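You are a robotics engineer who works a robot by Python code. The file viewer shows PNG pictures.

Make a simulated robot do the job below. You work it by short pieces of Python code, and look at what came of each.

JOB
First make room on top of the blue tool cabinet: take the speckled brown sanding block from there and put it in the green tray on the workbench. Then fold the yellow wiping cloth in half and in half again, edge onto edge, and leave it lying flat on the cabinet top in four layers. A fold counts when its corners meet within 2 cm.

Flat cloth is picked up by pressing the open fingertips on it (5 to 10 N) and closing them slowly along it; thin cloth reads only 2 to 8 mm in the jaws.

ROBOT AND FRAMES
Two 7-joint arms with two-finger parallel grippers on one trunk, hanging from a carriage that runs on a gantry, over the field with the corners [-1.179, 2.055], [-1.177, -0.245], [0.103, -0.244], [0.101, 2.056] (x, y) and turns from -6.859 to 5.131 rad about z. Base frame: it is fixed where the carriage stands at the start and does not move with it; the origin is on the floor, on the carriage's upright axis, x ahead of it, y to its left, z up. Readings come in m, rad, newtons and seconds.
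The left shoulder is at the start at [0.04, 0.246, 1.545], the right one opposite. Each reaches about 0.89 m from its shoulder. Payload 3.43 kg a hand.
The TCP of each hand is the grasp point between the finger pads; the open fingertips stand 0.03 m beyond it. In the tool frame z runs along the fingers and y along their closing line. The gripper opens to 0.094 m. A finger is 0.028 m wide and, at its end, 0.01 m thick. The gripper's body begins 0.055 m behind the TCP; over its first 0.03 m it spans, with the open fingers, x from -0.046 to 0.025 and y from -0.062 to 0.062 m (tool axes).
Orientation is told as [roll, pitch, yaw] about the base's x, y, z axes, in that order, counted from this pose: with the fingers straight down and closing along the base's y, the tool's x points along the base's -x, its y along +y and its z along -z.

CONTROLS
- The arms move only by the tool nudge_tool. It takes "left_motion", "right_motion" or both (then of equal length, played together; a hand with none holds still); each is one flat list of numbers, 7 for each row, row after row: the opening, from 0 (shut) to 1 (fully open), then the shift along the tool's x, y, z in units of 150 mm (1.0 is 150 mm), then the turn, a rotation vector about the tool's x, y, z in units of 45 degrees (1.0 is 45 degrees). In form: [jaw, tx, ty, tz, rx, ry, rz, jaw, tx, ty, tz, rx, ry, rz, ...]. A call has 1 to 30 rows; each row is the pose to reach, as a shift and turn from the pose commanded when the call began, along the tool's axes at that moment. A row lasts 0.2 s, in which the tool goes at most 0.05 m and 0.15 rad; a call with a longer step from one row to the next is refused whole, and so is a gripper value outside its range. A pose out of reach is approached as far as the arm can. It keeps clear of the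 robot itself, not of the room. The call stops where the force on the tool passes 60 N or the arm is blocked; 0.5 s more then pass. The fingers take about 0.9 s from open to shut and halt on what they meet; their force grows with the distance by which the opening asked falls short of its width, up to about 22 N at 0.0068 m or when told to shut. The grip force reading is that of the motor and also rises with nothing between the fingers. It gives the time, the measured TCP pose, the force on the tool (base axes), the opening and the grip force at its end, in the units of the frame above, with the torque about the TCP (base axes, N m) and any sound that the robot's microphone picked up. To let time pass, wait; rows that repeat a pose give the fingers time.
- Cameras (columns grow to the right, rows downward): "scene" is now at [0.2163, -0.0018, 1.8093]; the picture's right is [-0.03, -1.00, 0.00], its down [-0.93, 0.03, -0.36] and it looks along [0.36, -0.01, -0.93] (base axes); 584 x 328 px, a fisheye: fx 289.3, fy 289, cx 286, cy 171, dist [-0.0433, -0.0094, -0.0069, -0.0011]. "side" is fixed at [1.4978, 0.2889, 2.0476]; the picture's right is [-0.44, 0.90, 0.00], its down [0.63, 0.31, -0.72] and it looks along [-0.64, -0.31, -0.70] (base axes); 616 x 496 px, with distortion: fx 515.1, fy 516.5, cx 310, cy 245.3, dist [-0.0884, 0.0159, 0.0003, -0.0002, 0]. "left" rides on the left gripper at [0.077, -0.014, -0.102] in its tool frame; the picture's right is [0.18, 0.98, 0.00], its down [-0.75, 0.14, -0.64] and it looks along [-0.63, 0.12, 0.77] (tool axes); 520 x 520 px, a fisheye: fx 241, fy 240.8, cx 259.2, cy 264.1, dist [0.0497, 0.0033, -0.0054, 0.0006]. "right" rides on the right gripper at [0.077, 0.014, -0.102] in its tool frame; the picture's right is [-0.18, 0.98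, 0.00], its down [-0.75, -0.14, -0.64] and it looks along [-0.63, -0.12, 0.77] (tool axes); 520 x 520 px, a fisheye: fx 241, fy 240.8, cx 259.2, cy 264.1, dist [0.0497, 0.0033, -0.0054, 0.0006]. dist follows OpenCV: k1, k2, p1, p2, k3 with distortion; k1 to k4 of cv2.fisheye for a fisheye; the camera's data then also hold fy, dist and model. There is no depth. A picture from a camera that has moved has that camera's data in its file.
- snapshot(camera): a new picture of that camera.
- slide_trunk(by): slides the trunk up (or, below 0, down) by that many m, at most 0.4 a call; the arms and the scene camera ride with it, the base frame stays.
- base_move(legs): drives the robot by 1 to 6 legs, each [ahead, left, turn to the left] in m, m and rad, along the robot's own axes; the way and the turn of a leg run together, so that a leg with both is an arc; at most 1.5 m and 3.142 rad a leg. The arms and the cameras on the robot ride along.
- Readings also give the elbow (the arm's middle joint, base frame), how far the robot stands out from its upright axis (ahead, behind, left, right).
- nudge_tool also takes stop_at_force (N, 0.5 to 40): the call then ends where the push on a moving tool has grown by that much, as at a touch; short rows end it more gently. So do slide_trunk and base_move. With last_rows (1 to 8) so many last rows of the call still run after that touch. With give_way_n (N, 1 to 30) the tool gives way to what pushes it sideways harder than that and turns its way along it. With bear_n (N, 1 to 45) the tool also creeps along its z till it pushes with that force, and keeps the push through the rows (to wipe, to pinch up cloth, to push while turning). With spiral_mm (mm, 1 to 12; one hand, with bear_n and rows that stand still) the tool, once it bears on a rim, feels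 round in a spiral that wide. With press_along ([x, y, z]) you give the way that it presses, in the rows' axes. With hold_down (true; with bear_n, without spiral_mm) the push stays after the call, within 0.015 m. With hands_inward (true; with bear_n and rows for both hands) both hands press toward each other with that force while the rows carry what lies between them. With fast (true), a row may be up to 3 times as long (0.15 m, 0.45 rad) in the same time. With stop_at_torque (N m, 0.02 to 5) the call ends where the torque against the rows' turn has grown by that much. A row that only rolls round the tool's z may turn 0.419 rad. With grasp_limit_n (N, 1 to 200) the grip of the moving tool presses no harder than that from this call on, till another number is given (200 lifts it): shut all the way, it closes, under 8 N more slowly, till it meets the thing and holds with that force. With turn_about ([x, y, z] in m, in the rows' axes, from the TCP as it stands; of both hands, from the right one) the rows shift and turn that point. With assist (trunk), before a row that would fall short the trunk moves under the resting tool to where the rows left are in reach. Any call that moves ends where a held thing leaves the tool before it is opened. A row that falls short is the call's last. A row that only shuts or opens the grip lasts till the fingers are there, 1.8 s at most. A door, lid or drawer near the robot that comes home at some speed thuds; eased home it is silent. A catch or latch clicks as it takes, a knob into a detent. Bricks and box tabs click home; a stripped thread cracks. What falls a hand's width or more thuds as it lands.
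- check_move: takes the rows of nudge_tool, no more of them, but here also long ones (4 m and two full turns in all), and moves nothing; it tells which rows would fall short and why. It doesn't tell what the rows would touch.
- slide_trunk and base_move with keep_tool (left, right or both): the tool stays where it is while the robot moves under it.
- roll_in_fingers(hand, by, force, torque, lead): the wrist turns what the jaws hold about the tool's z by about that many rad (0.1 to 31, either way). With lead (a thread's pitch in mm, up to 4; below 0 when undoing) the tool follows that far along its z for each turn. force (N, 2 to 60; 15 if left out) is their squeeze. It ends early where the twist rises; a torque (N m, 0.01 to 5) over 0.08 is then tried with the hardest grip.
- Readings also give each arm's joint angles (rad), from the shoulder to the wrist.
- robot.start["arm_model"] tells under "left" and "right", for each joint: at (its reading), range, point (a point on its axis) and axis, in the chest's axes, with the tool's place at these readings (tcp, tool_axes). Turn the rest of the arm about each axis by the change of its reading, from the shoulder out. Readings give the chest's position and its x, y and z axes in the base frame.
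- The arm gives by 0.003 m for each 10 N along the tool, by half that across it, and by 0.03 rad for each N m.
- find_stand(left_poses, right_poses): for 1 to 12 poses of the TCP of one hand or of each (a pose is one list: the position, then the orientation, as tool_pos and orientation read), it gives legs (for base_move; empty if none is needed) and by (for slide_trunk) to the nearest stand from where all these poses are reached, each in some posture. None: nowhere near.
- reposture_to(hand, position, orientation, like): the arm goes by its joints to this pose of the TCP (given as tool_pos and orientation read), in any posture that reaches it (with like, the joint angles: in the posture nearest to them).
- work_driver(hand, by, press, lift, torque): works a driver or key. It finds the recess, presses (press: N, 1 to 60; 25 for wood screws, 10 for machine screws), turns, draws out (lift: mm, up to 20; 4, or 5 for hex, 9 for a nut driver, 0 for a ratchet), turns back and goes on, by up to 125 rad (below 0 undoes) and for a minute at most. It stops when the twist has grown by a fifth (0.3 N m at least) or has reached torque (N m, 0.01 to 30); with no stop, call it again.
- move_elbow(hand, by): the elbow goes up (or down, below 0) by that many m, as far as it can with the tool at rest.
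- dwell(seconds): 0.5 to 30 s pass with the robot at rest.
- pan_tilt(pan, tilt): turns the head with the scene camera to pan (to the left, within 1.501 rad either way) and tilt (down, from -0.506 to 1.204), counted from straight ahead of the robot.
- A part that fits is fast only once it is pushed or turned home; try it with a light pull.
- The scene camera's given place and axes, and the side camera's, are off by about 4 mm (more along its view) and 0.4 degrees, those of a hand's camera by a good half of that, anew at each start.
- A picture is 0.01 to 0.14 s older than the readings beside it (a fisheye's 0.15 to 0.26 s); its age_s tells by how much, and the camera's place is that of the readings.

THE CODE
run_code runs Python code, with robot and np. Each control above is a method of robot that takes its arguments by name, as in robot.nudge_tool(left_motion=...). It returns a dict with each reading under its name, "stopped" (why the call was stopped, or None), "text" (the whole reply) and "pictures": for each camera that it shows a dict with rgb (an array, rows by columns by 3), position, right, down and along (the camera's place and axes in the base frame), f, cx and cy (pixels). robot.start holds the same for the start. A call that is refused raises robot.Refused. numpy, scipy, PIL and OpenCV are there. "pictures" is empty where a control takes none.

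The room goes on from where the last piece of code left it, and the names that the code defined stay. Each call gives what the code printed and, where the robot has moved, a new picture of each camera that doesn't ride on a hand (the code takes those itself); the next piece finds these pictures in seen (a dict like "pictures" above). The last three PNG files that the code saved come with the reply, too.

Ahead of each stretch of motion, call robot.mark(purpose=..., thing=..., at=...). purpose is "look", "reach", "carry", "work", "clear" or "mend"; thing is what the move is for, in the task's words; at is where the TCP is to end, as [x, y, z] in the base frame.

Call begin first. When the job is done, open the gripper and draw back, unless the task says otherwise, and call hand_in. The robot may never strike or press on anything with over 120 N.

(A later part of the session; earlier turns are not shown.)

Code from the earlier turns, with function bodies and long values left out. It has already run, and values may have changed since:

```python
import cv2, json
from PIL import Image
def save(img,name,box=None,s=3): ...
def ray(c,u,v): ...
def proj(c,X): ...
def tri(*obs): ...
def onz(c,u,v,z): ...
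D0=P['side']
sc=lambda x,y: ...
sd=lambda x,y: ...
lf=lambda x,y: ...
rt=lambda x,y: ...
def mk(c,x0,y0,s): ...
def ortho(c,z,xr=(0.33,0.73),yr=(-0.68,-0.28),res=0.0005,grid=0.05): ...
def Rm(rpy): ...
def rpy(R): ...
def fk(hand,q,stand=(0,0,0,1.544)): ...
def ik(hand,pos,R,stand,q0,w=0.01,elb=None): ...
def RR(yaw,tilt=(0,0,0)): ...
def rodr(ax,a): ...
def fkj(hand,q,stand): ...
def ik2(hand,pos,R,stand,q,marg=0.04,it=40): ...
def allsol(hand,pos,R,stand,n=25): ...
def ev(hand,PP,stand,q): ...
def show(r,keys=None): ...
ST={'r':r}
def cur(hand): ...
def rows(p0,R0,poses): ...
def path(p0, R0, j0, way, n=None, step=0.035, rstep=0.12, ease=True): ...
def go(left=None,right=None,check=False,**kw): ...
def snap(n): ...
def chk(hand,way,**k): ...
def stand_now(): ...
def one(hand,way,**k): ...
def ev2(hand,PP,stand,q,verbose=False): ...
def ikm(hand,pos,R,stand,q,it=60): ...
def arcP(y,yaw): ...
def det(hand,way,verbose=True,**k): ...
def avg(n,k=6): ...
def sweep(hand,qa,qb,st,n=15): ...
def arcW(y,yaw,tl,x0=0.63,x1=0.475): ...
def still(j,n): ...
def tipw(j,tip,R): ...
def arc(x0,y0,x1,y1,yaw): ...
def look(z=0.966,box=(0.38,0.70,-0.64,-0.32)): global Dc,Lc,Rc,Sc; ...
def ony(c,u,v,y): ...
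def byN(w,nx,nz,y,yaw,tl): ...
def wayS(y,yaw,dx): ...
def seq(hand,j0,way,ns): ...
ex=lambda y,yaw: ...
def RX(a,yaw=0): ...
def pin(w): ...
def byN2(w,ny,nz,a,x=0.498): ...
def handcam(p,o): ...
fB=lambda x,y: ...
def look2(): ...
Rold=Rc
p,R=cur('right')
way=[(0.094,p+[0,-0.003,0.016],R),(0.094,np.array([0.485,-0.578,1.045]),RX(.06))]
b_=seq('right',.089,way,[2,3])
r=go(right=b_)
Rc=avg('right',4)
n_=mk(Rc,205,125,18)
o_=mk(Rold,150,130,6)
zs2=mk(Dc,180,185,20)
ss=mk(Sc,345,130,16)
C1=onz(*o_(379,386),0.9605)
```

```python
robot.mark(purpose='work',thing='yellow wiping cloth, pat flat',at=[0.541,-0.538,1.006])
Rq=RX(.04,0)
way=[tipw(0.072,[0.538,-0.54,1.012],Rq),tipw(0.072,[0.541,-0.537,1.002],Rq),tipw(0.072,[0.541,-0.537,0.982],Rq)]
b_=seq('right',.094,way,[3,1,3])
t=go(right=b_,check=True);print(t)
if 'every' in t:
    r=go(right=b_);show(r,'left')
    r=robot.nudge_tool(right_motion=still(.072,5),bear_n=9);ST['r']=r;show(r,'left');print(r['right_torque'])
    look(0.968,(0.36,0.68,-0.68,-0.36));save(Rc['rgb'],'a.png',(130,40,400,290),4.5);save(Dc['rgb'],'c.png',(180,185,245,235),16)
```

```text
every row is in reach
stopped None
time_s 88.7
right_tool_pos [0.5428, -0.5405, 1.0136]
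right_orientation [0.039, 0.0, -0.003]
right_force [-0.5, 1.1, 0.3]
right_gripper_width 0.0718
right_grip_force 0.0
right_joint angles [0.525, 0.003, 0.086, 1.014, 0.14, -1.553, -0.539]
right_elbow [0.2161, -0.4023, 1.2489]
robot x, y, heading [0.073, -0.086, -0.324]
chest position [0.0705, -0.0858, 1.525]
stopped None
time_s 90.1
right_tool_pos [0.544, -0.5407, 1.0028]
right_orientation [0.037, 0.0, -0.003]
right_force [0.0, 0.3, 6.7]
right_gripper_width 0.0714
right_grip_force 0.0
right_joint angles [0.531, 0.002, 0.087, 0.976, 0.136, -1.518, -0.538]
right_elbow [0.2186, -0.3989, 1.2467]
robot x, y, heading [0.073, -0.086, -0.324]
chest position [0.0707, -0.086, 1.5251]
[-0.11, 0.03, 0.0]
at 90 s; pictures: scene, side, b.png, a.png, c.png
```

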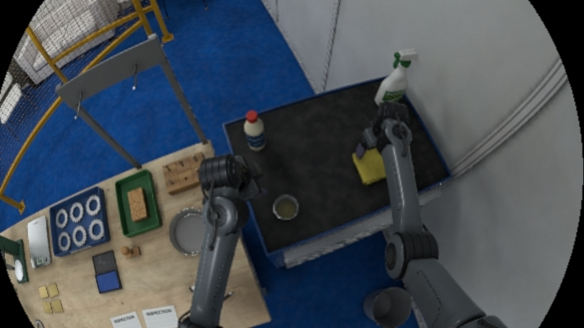

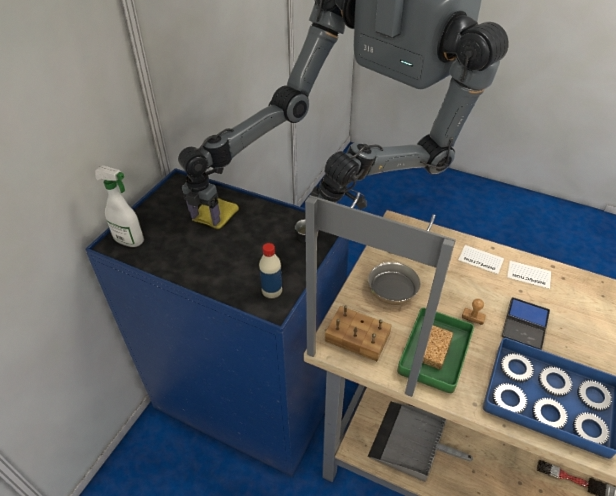

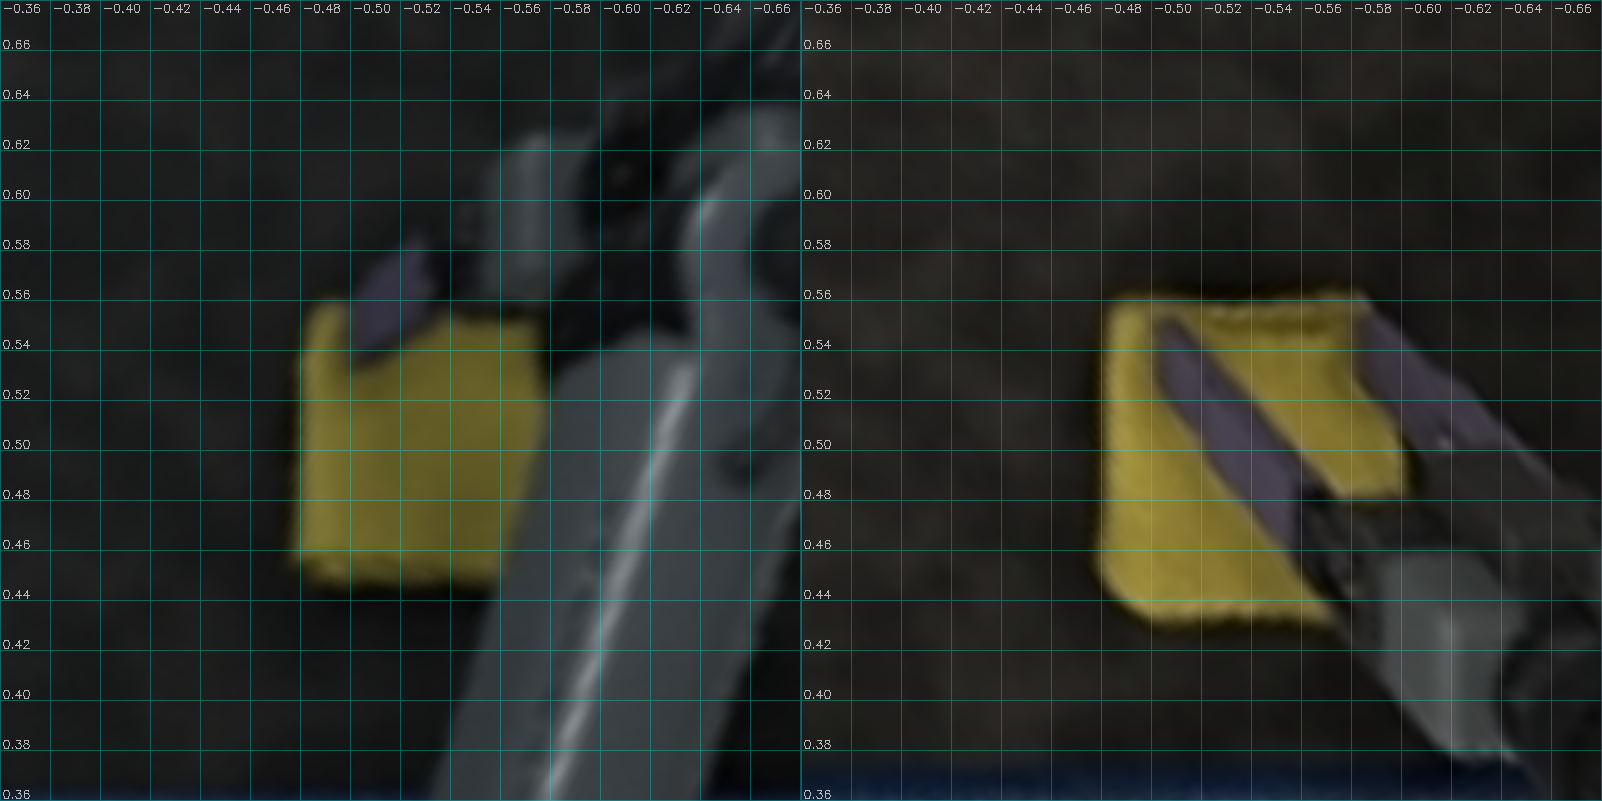

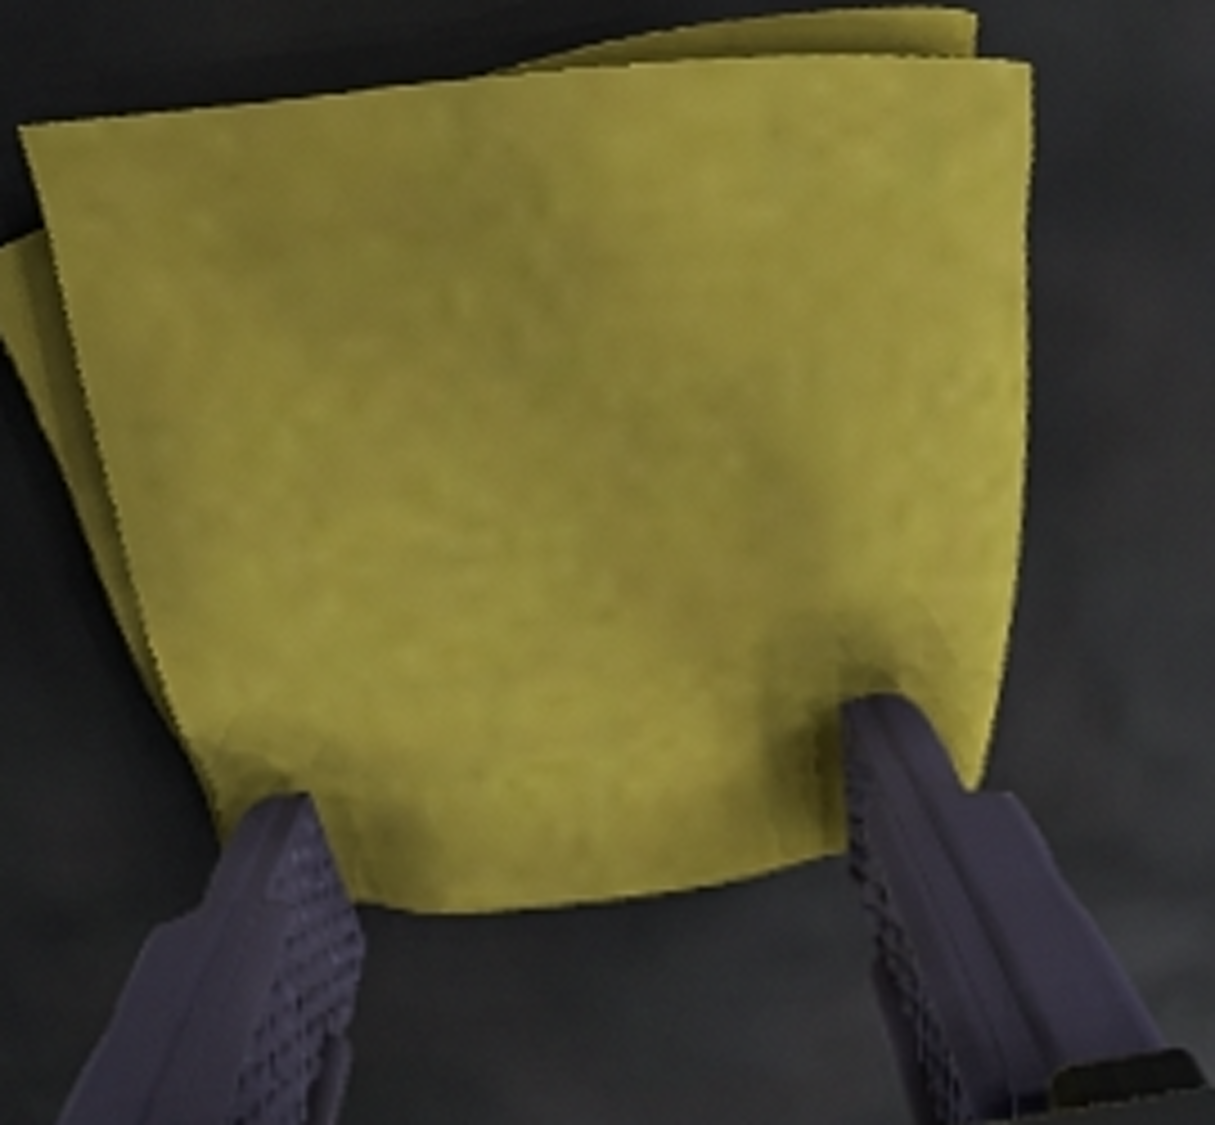

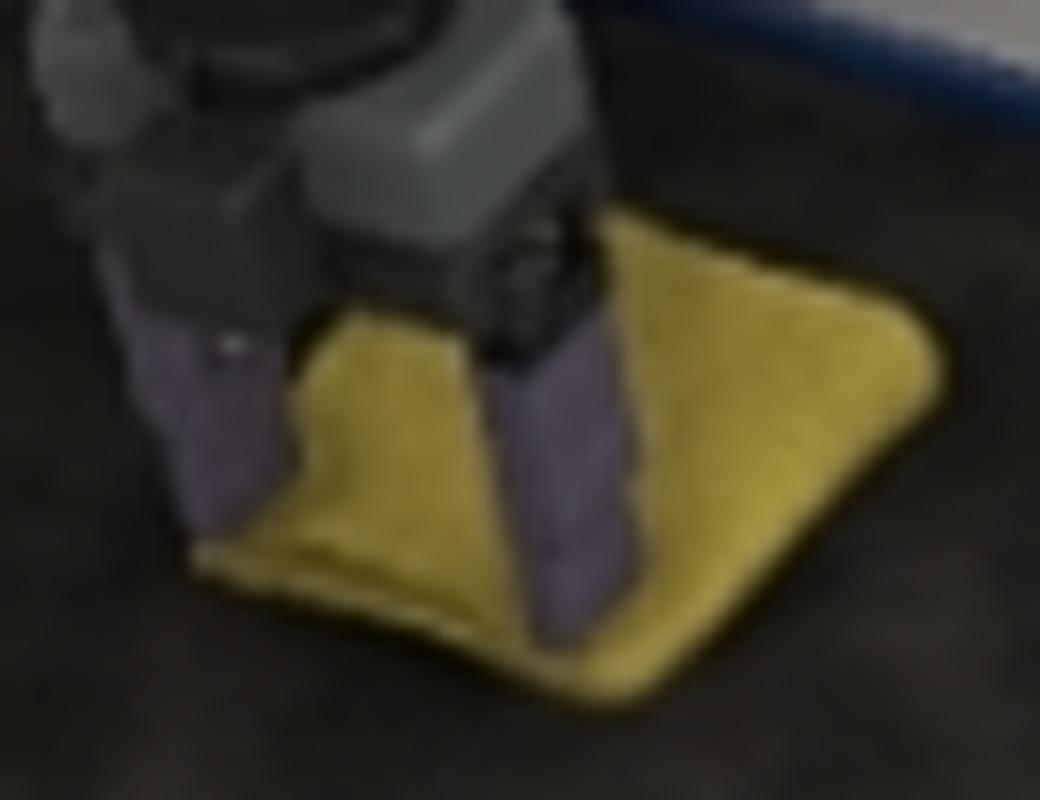

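```python
robot.mark(purpose='clear',thing='yellow wiping cloth',at=[0.42,-0.62,1.06])
p,R=cur('right')
way=[(0.072,p+[0,0,0.03],R),(0.085,np.array([0.52,-0.56,1.056]),RX(.02)),(0.094,np.array([0.42,-0.62,1.06]),RX(0))]
b_=seq('right',.072,way,[3,2,4]);b_=[(0.072 if i<3 else 0.094,p_,R_) for i,(j,p_,R_) in enumerate(b_)]
t=go(right=b_,check=True);print(t)
if 'every' in t:
    r=go(right=b_);show(r,'left')
    Rc=avg('right',4);Sc=avg('scene');Dc=avg('side')
    save(Rc['rgb'],'a.png',(260,190,400,310),10)
    save(Dc['rgb'],'c.png',(180,185,245,235),20)
    save(Sc['rgb'],'b.png',(345,130,410,195),16)
```

```text
every row is in reach
stopped None
time_s 92.3
right_tool_pos [0.4201, -0.6206, 1.0585]
right_orientation [-0.003, -0.005, 0.005]
right_force [0.3, 0.0, -0.4]
right_gripper_width 0.0941
right_grip_force 0.0
right_joint angles [0.26, 0.091, 0.278, 1.494, 0.073, -1.765, -0.696]
right_elbow [0.1271, -0.4066, 1.2075]
robot x, y, heading [0.073, -0.086, -0.324]
chest position [0.0706, -0.0858, 1.525]
at 92 s; pictures: scene, side, a.png, c.png, b.png
```

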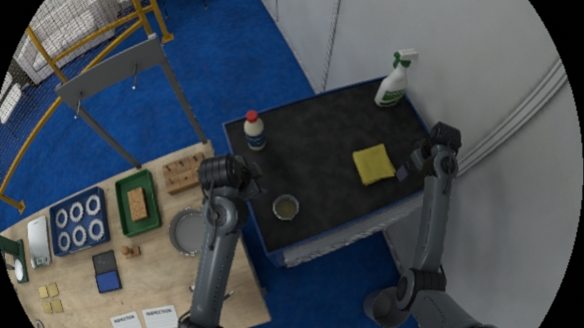

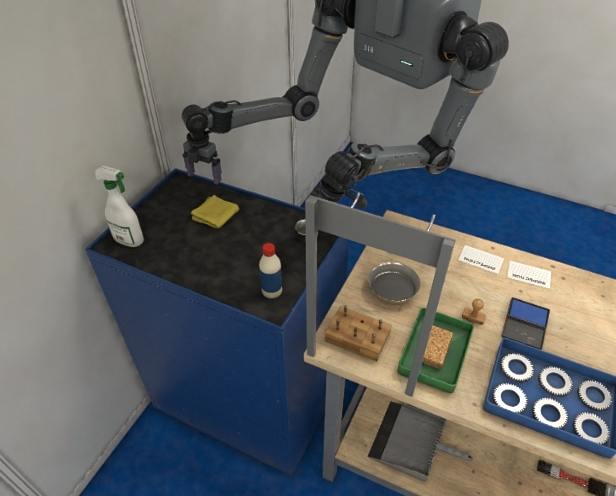

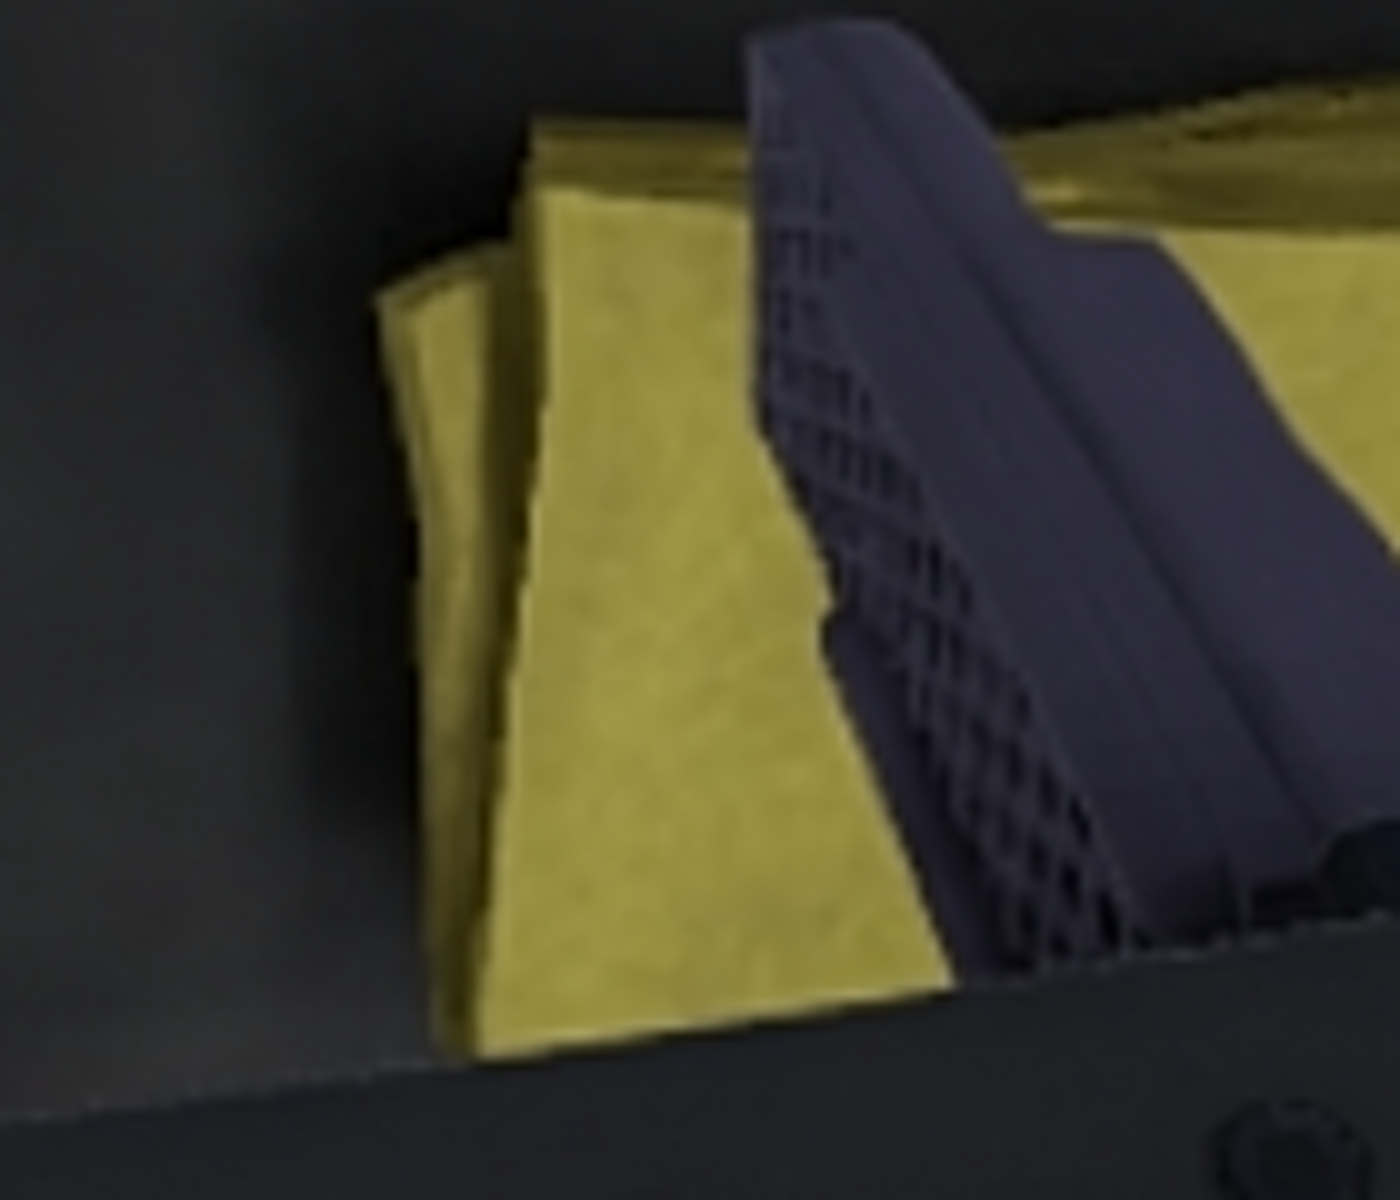

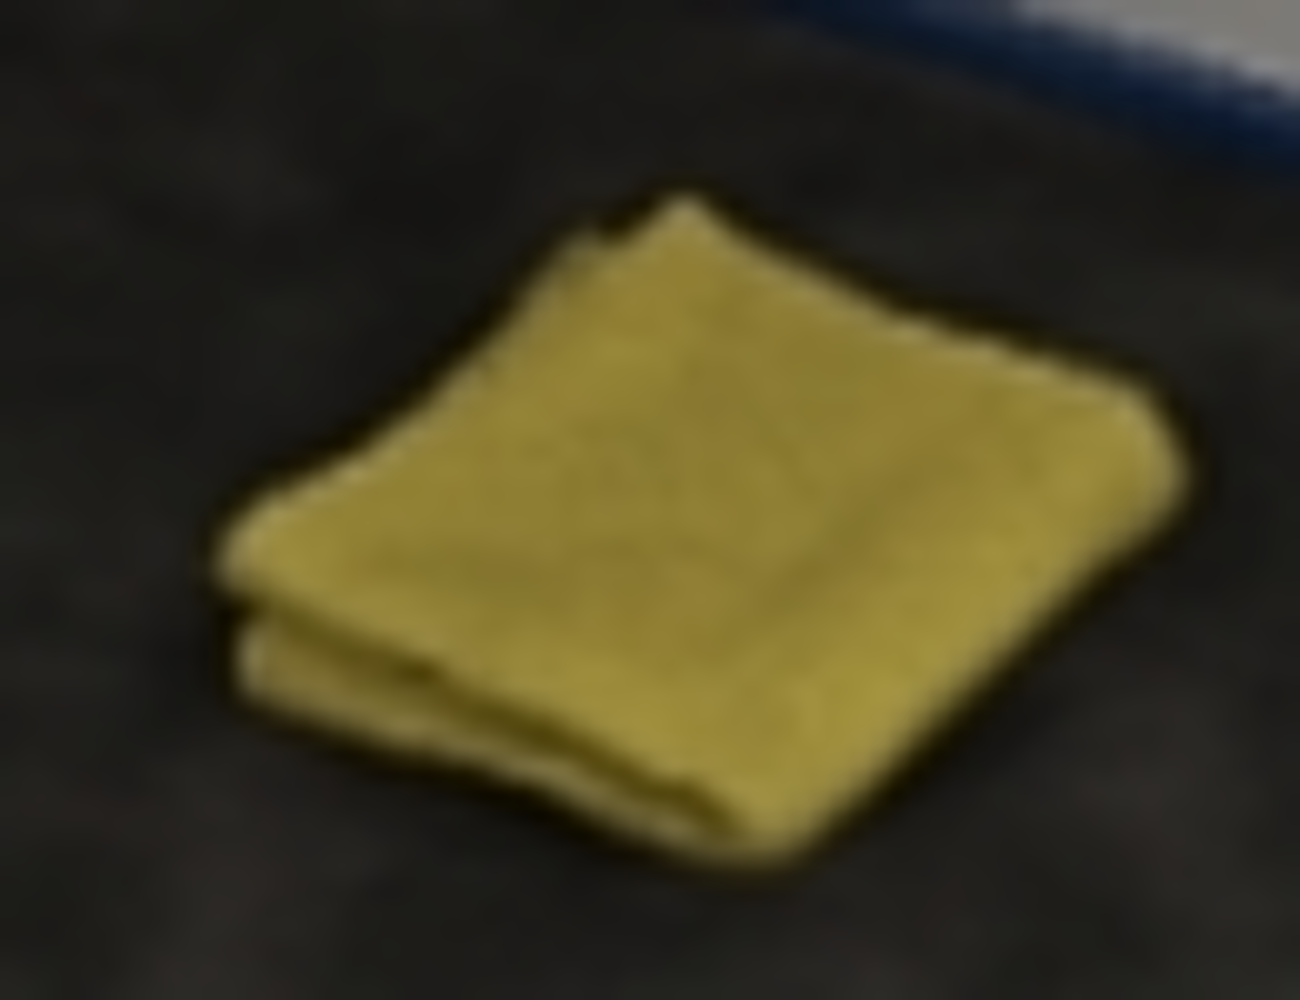

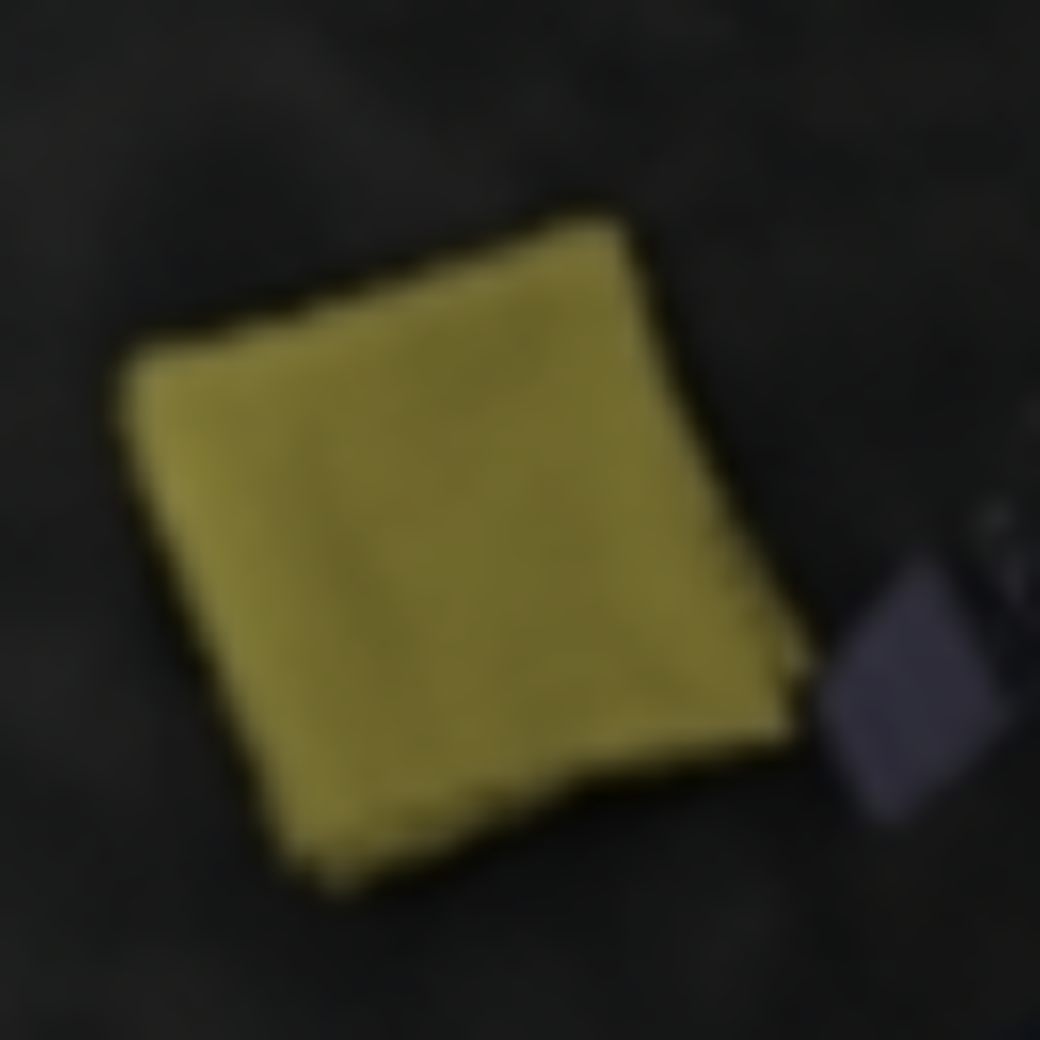

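```python
m_=mk(Rc,260,190,10);zs2=mk(Dc,180,185,20);ss=mk(Sc,345,130,16)
print('C1',onz(*m_(532,122),0.9605))
print('C3',tri(m_(392,300),n_(398,645)),tri(m_(392,300),zs2(580,238)))
print('C4',tri(m_(528,178),n_(655,278)),tri(m_(528,178),zs2(685,198)))
print('far top end',tri(zs2(218,565),ss(618,222)),'far bottom end',onz(*zs2(238,670),0.968))
d=np.abs(Dc['rgb'].astype(int)-D0['rgb'].astype(int)).sum(2)
Image.fromarray(cv2.resize(np.hstack([D0['rgb'],Dc['rgb']]),None,fx=1.5,fy=1.5)).save('a.png')
save(np.clip(d*2,0,255).astype(np.uint8),'b.png',None,1.6)
```

```text
C1 [ 0.444 -0.573  0.961]
C3 (array([ 0.448, -0.59 ,  0.981]), [0.0, 0.0]) (array([ 0.451, -0.591,  0.979]), [0.0021, 0.0021])
C4 (array([ 0.436, -0.577,  0.984]), [0.0005, 0.0005]) (array([ 0.438, -0.579,  0.983]), [0.0016, 0.0016])
far top end (array([ 0.549, -0.597,  0.984]), [0.0009, 0.0009]) far bottom end [ 0.555 -0.591  0.968]
at 92 s; pictures: a.png, b.png
```

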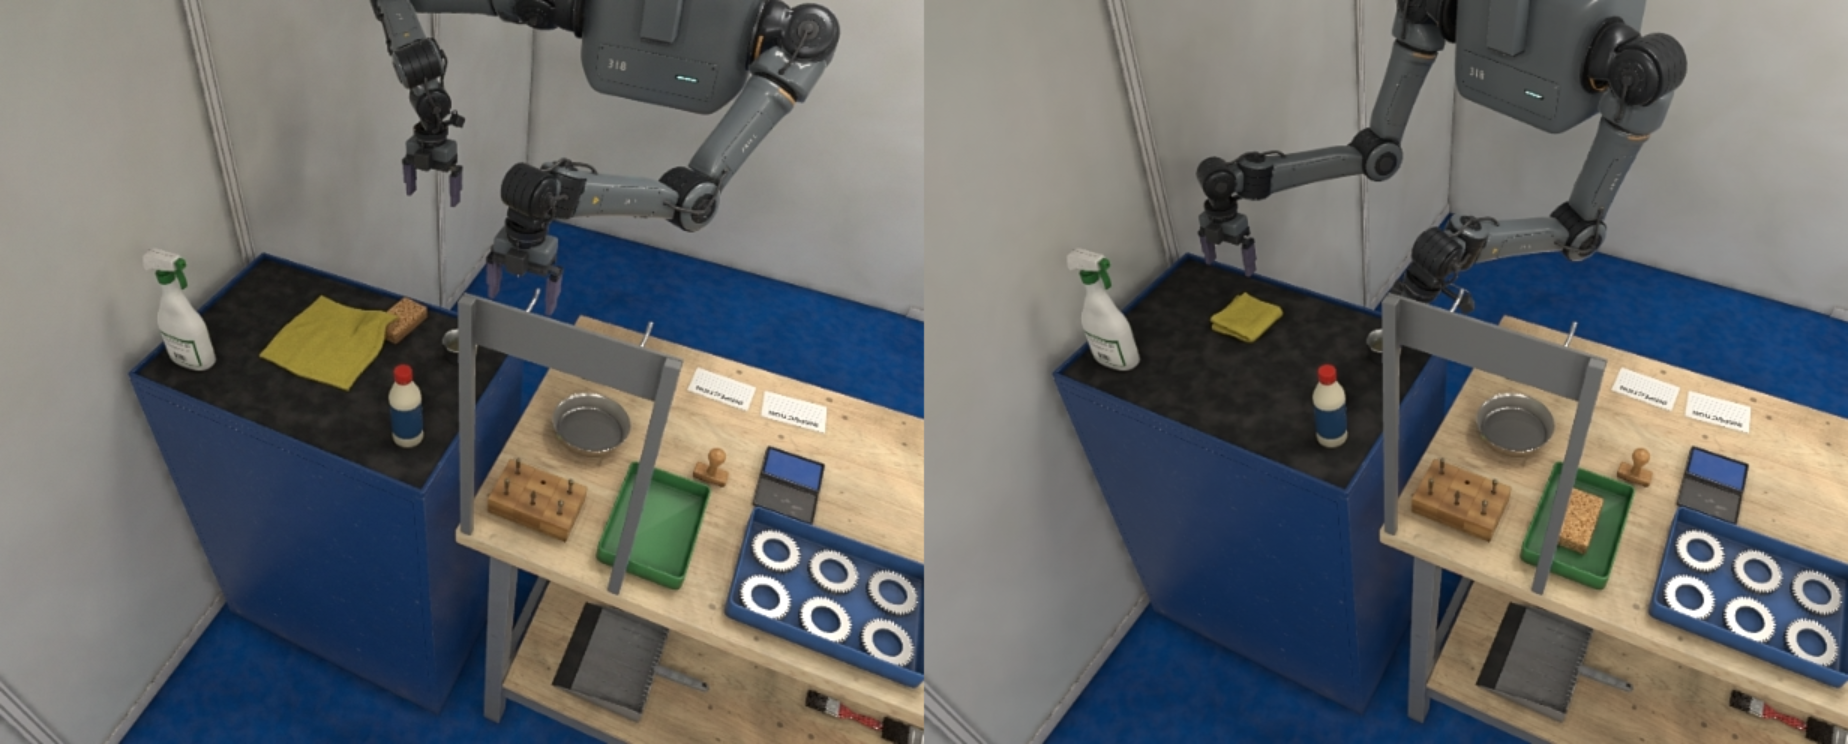

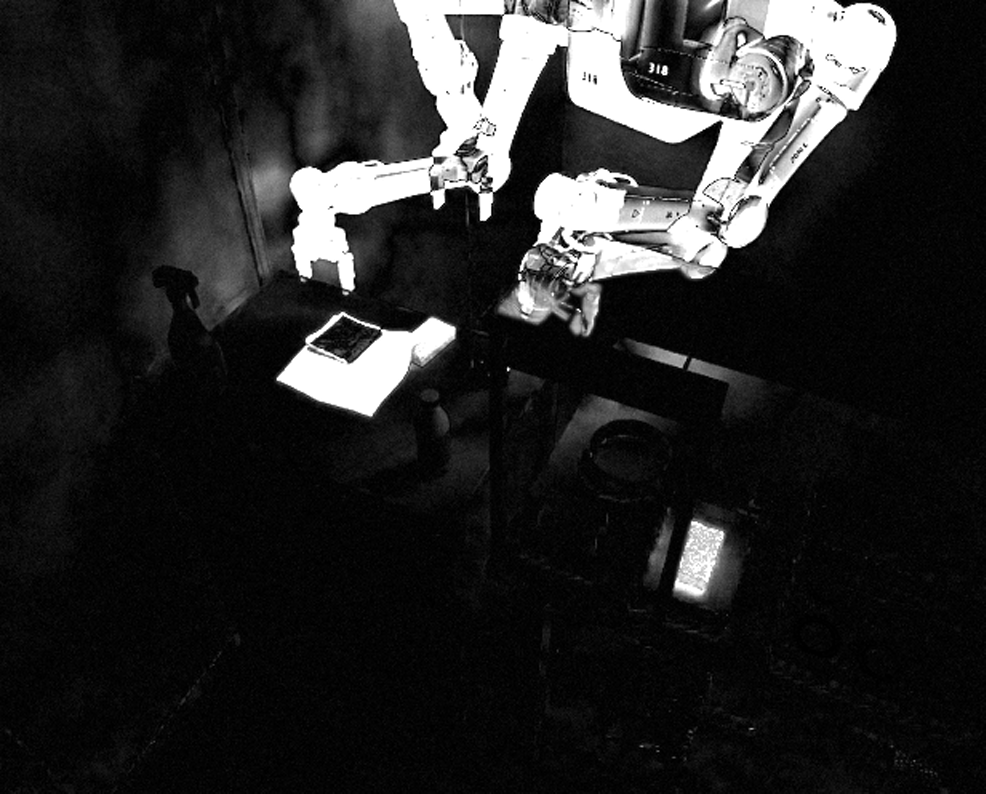

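```python
robot.mark(purpose='mend',thing='yellow wiping cloth, re-lay the upper half',at=[0.488,-0.579,1.002])
Rq=RX(.06,-0.05)
way=[tipw(0.042,[0.47,-0.588,1.012],RX(.04,-.03)),tipw(0.042,[0.487,-0.577,0.995],Rq),tipw(0.042,[0.487,-0.577,0.976],Rq)]
b_=seq('right',.094,way,[3,2,3]);b_=[(0.042,p_,R_) for j,p_,R_ in b_]
t=go(right=b_,check=True);print(t)
def look3(box=(130,100,420,310),s=5):
    look(0.968,(0.36,0.68,-0.68,-0.36));save(Rc['rgb'],'a.png',box,s)
    Image.fromarray(np.hstack([ortho(Rc,z,(0.42,0.58),(-0.61,-0.45),0.0002,0.01) for z in (0.962,0.978)])).save('b.png')
    save(Dc['rgb'],'c.png',(180,170,255,235),14)
if 'every' in t:
    r=go(right=b_);show(r,'left');look3()
```

```text
every row is in reach
stopped None
time_s 94.2
right_tool_pos [0.4858, -0.5801, 1.0055]
right_orientation [0.058, 0.006, -0.05]
right_force [-0.5, 1.3, 0.5]
right_gripper_width 0.0419
right_grip_force 0.1
right_joint angles [0.408, 0.038, 0.202, 1.166, 0.112, -1.607, -0.59]
right_elbow [0.1782, -0.4011, 1.2274]
robot x, y, heading [0.0731, -0.086, -0.324]
chest position [0.0705, -0.0858, 1.525]
at 94 s; pictures: scene, side, a.png, b.png, c.png
```

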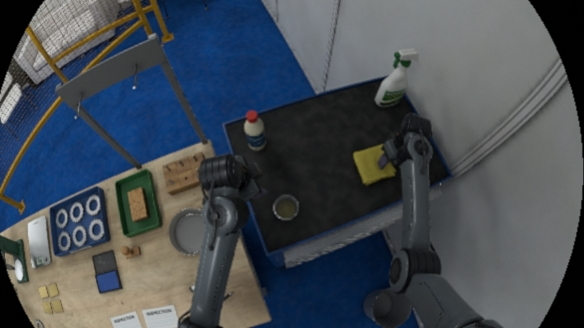

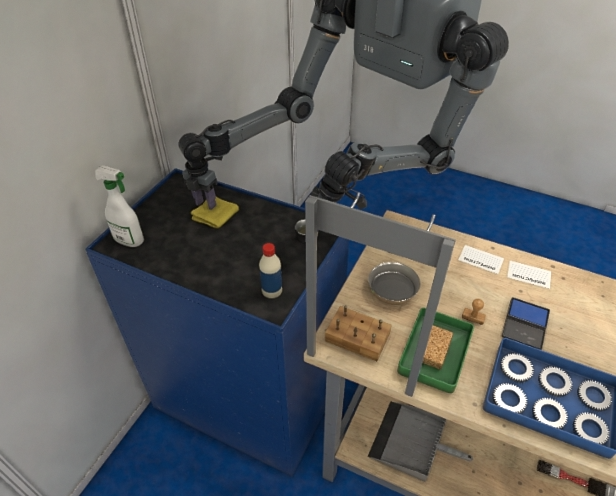

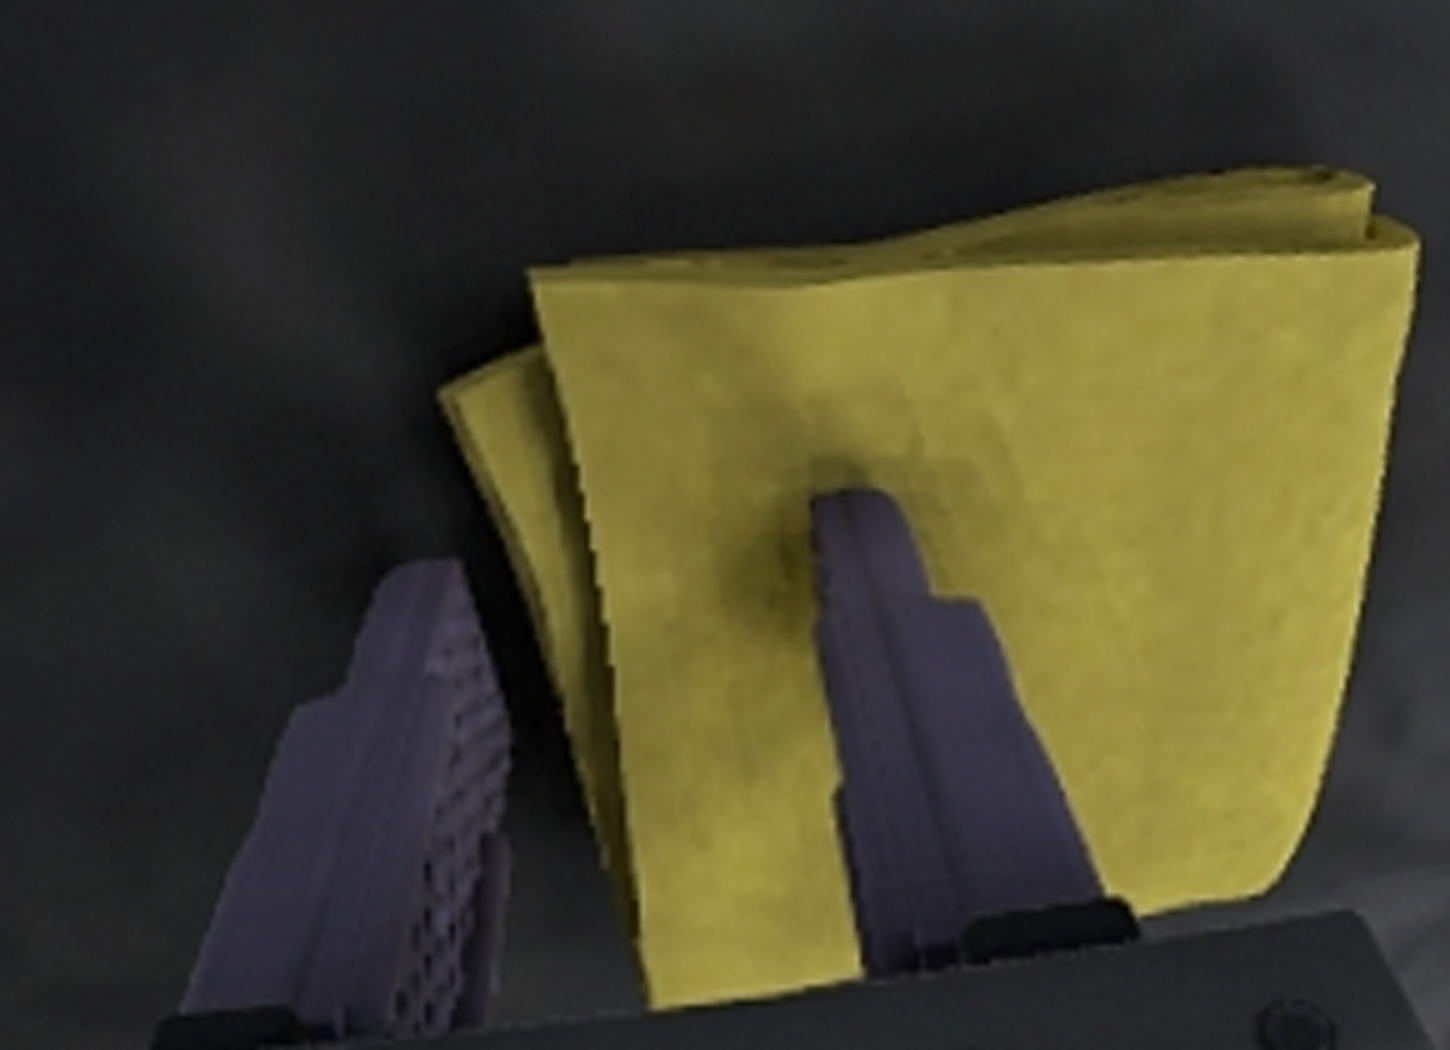

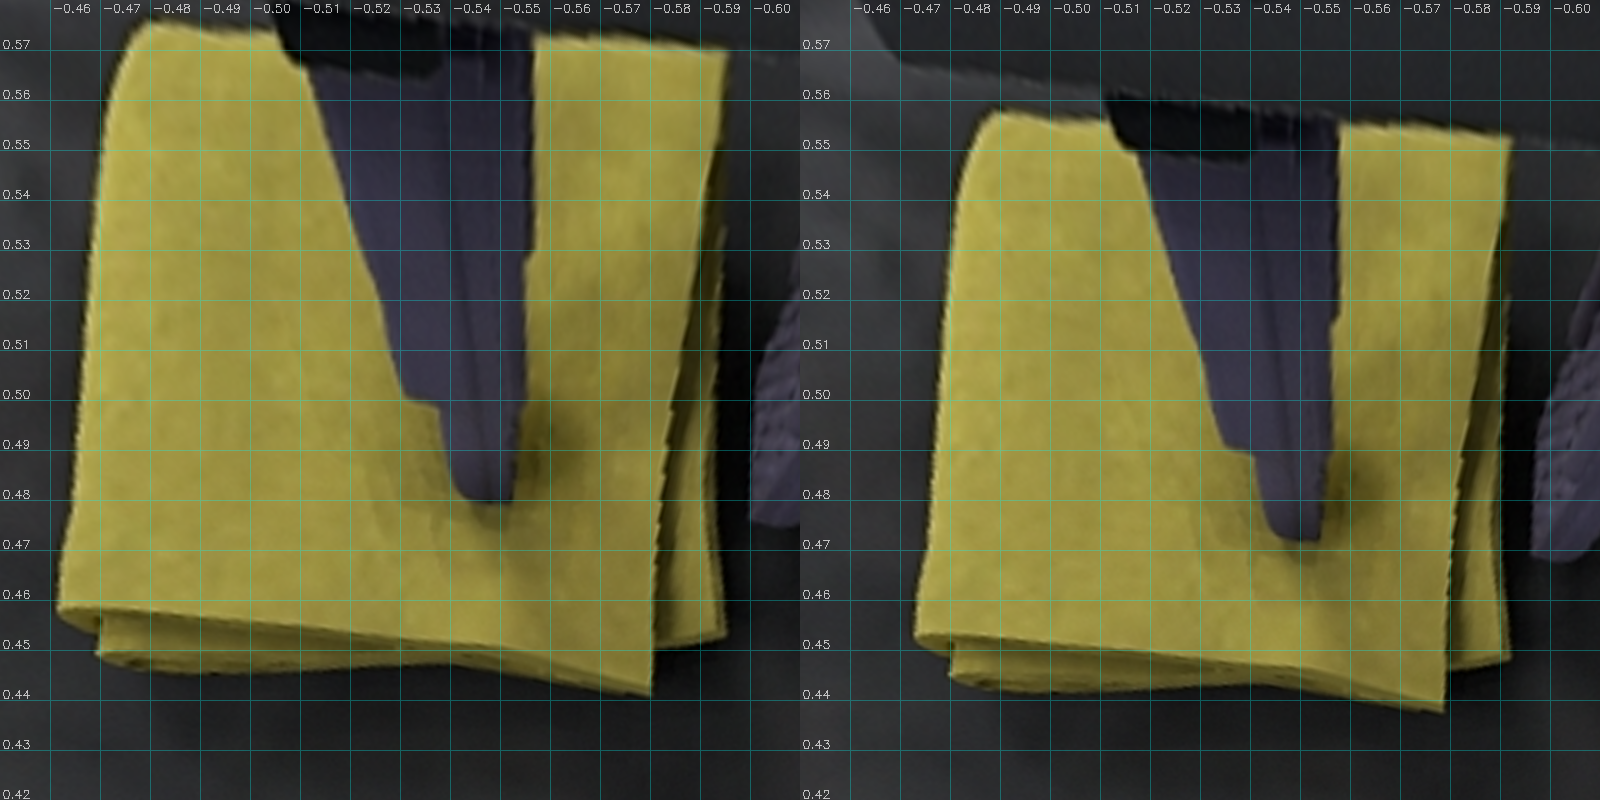

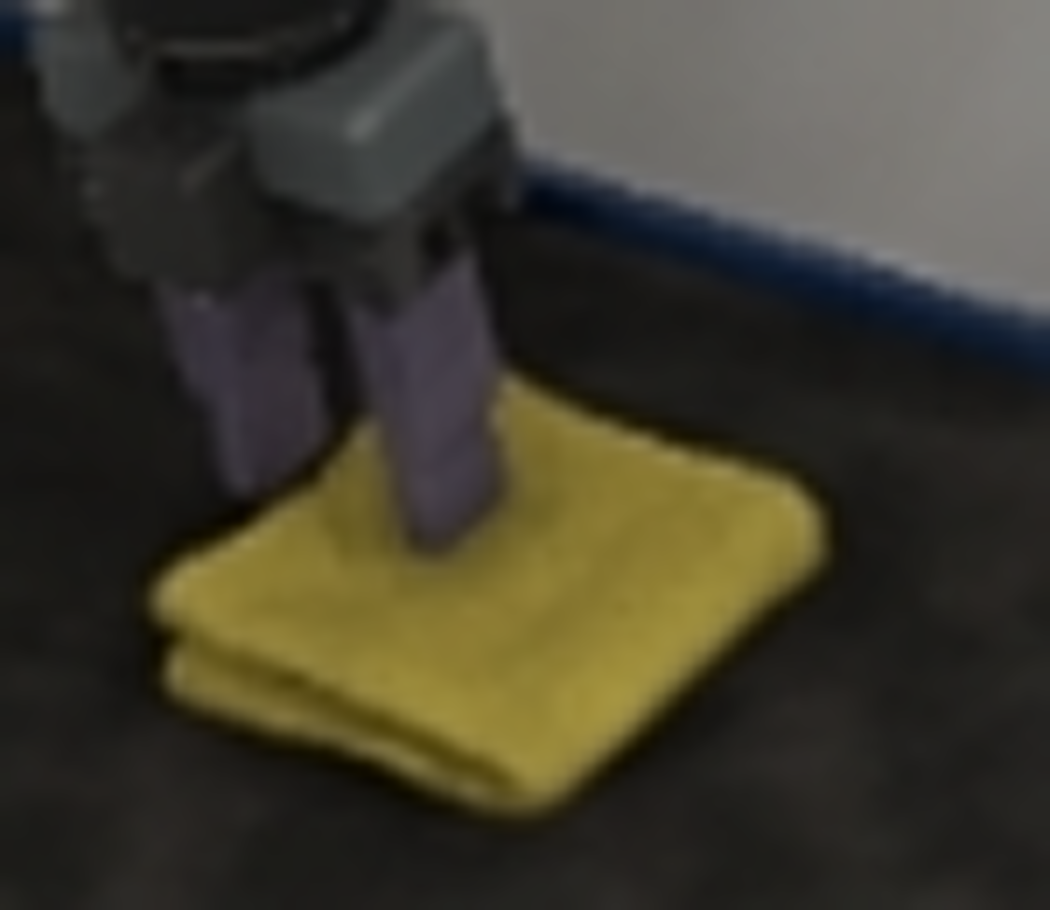

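```python
p,R=cur('right');w0=0.042;I=p+0.03*R[:,2]+w0/2*R[:,1]
Rn=rodr((1,0,0),-0.033)@R
def pin2(w,dz=0): return I+[0,0,dz]-w/2*Rn[:,1]-0.03*Rn[:,2],Rn
r=go(right=[(w0,*pin2(w0,-0.001))]*4,bear_n=4);show(r,'left');print(r['right_torque'])
p,R=cur('right');I=p+0.03*R[:,2]+w0/2*R[:,1];Rn=R
print('inner',I,'outer',I-w0*R[:,1])
if I[2]>0.9705:
    ps=[]
    for w in np.arange(0.038,0.0099,-0.004): ps+=[(w,*pin2(w+0.003)),(w,*pin2(w+0.001))]
    ps+=[(0.005,*pin2(0.008)),(0,*pin2(0.008)),(0,*pin2(0.008))]
    r=go(right=ps,bear_n=4);show(r,'left');look3()
```

```text
stopped None
time_s 95.2
right_tool_pos [0.4857, -0.5791, 1.0018]
right_orientation [0.035, 0.007, -0.049]
right_force [0.4, 0.2, 2.5]
right_gripper_width 0.0419
right_grip_force 0.4
right_joint angles [0.398, 0.045, 0.173, 1.168, 0.119, -1.588, -0.574]
right_elbow [0.1756, -0.4041, 1.2252]
robot x, y, heading [0.073, -0.086, -0.324]
chest position [0.0705, -0.0859, 1.5251]
[0.07, 0.02, 0.01]
inner [ 0.487 -0.557  0.973] outer [ 0.485 -0.599  0.971]
stopped None
time_s 104.2
right_tool_pos [0.4887, -0.5625, 1.0014]
right_orientation [0.025, 0.005, -0.051]
right_force [-0.1, -1.5, 3.5]
right_gripper_width 0.0085
right_grip_force 11.6
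right_joint angles [0.374, 0.035, 0.136, 1.204, 0.133, -1.593, -0.548]
right_elbow [0.1714, -0.395, 1.224]
robot x, y, heading [0.073, -0.086, -0.324]
chest position [0.0705, -0.0861, 1.525]
at 104 s; pictures: scene, side, a.png, b.png, c.png
```

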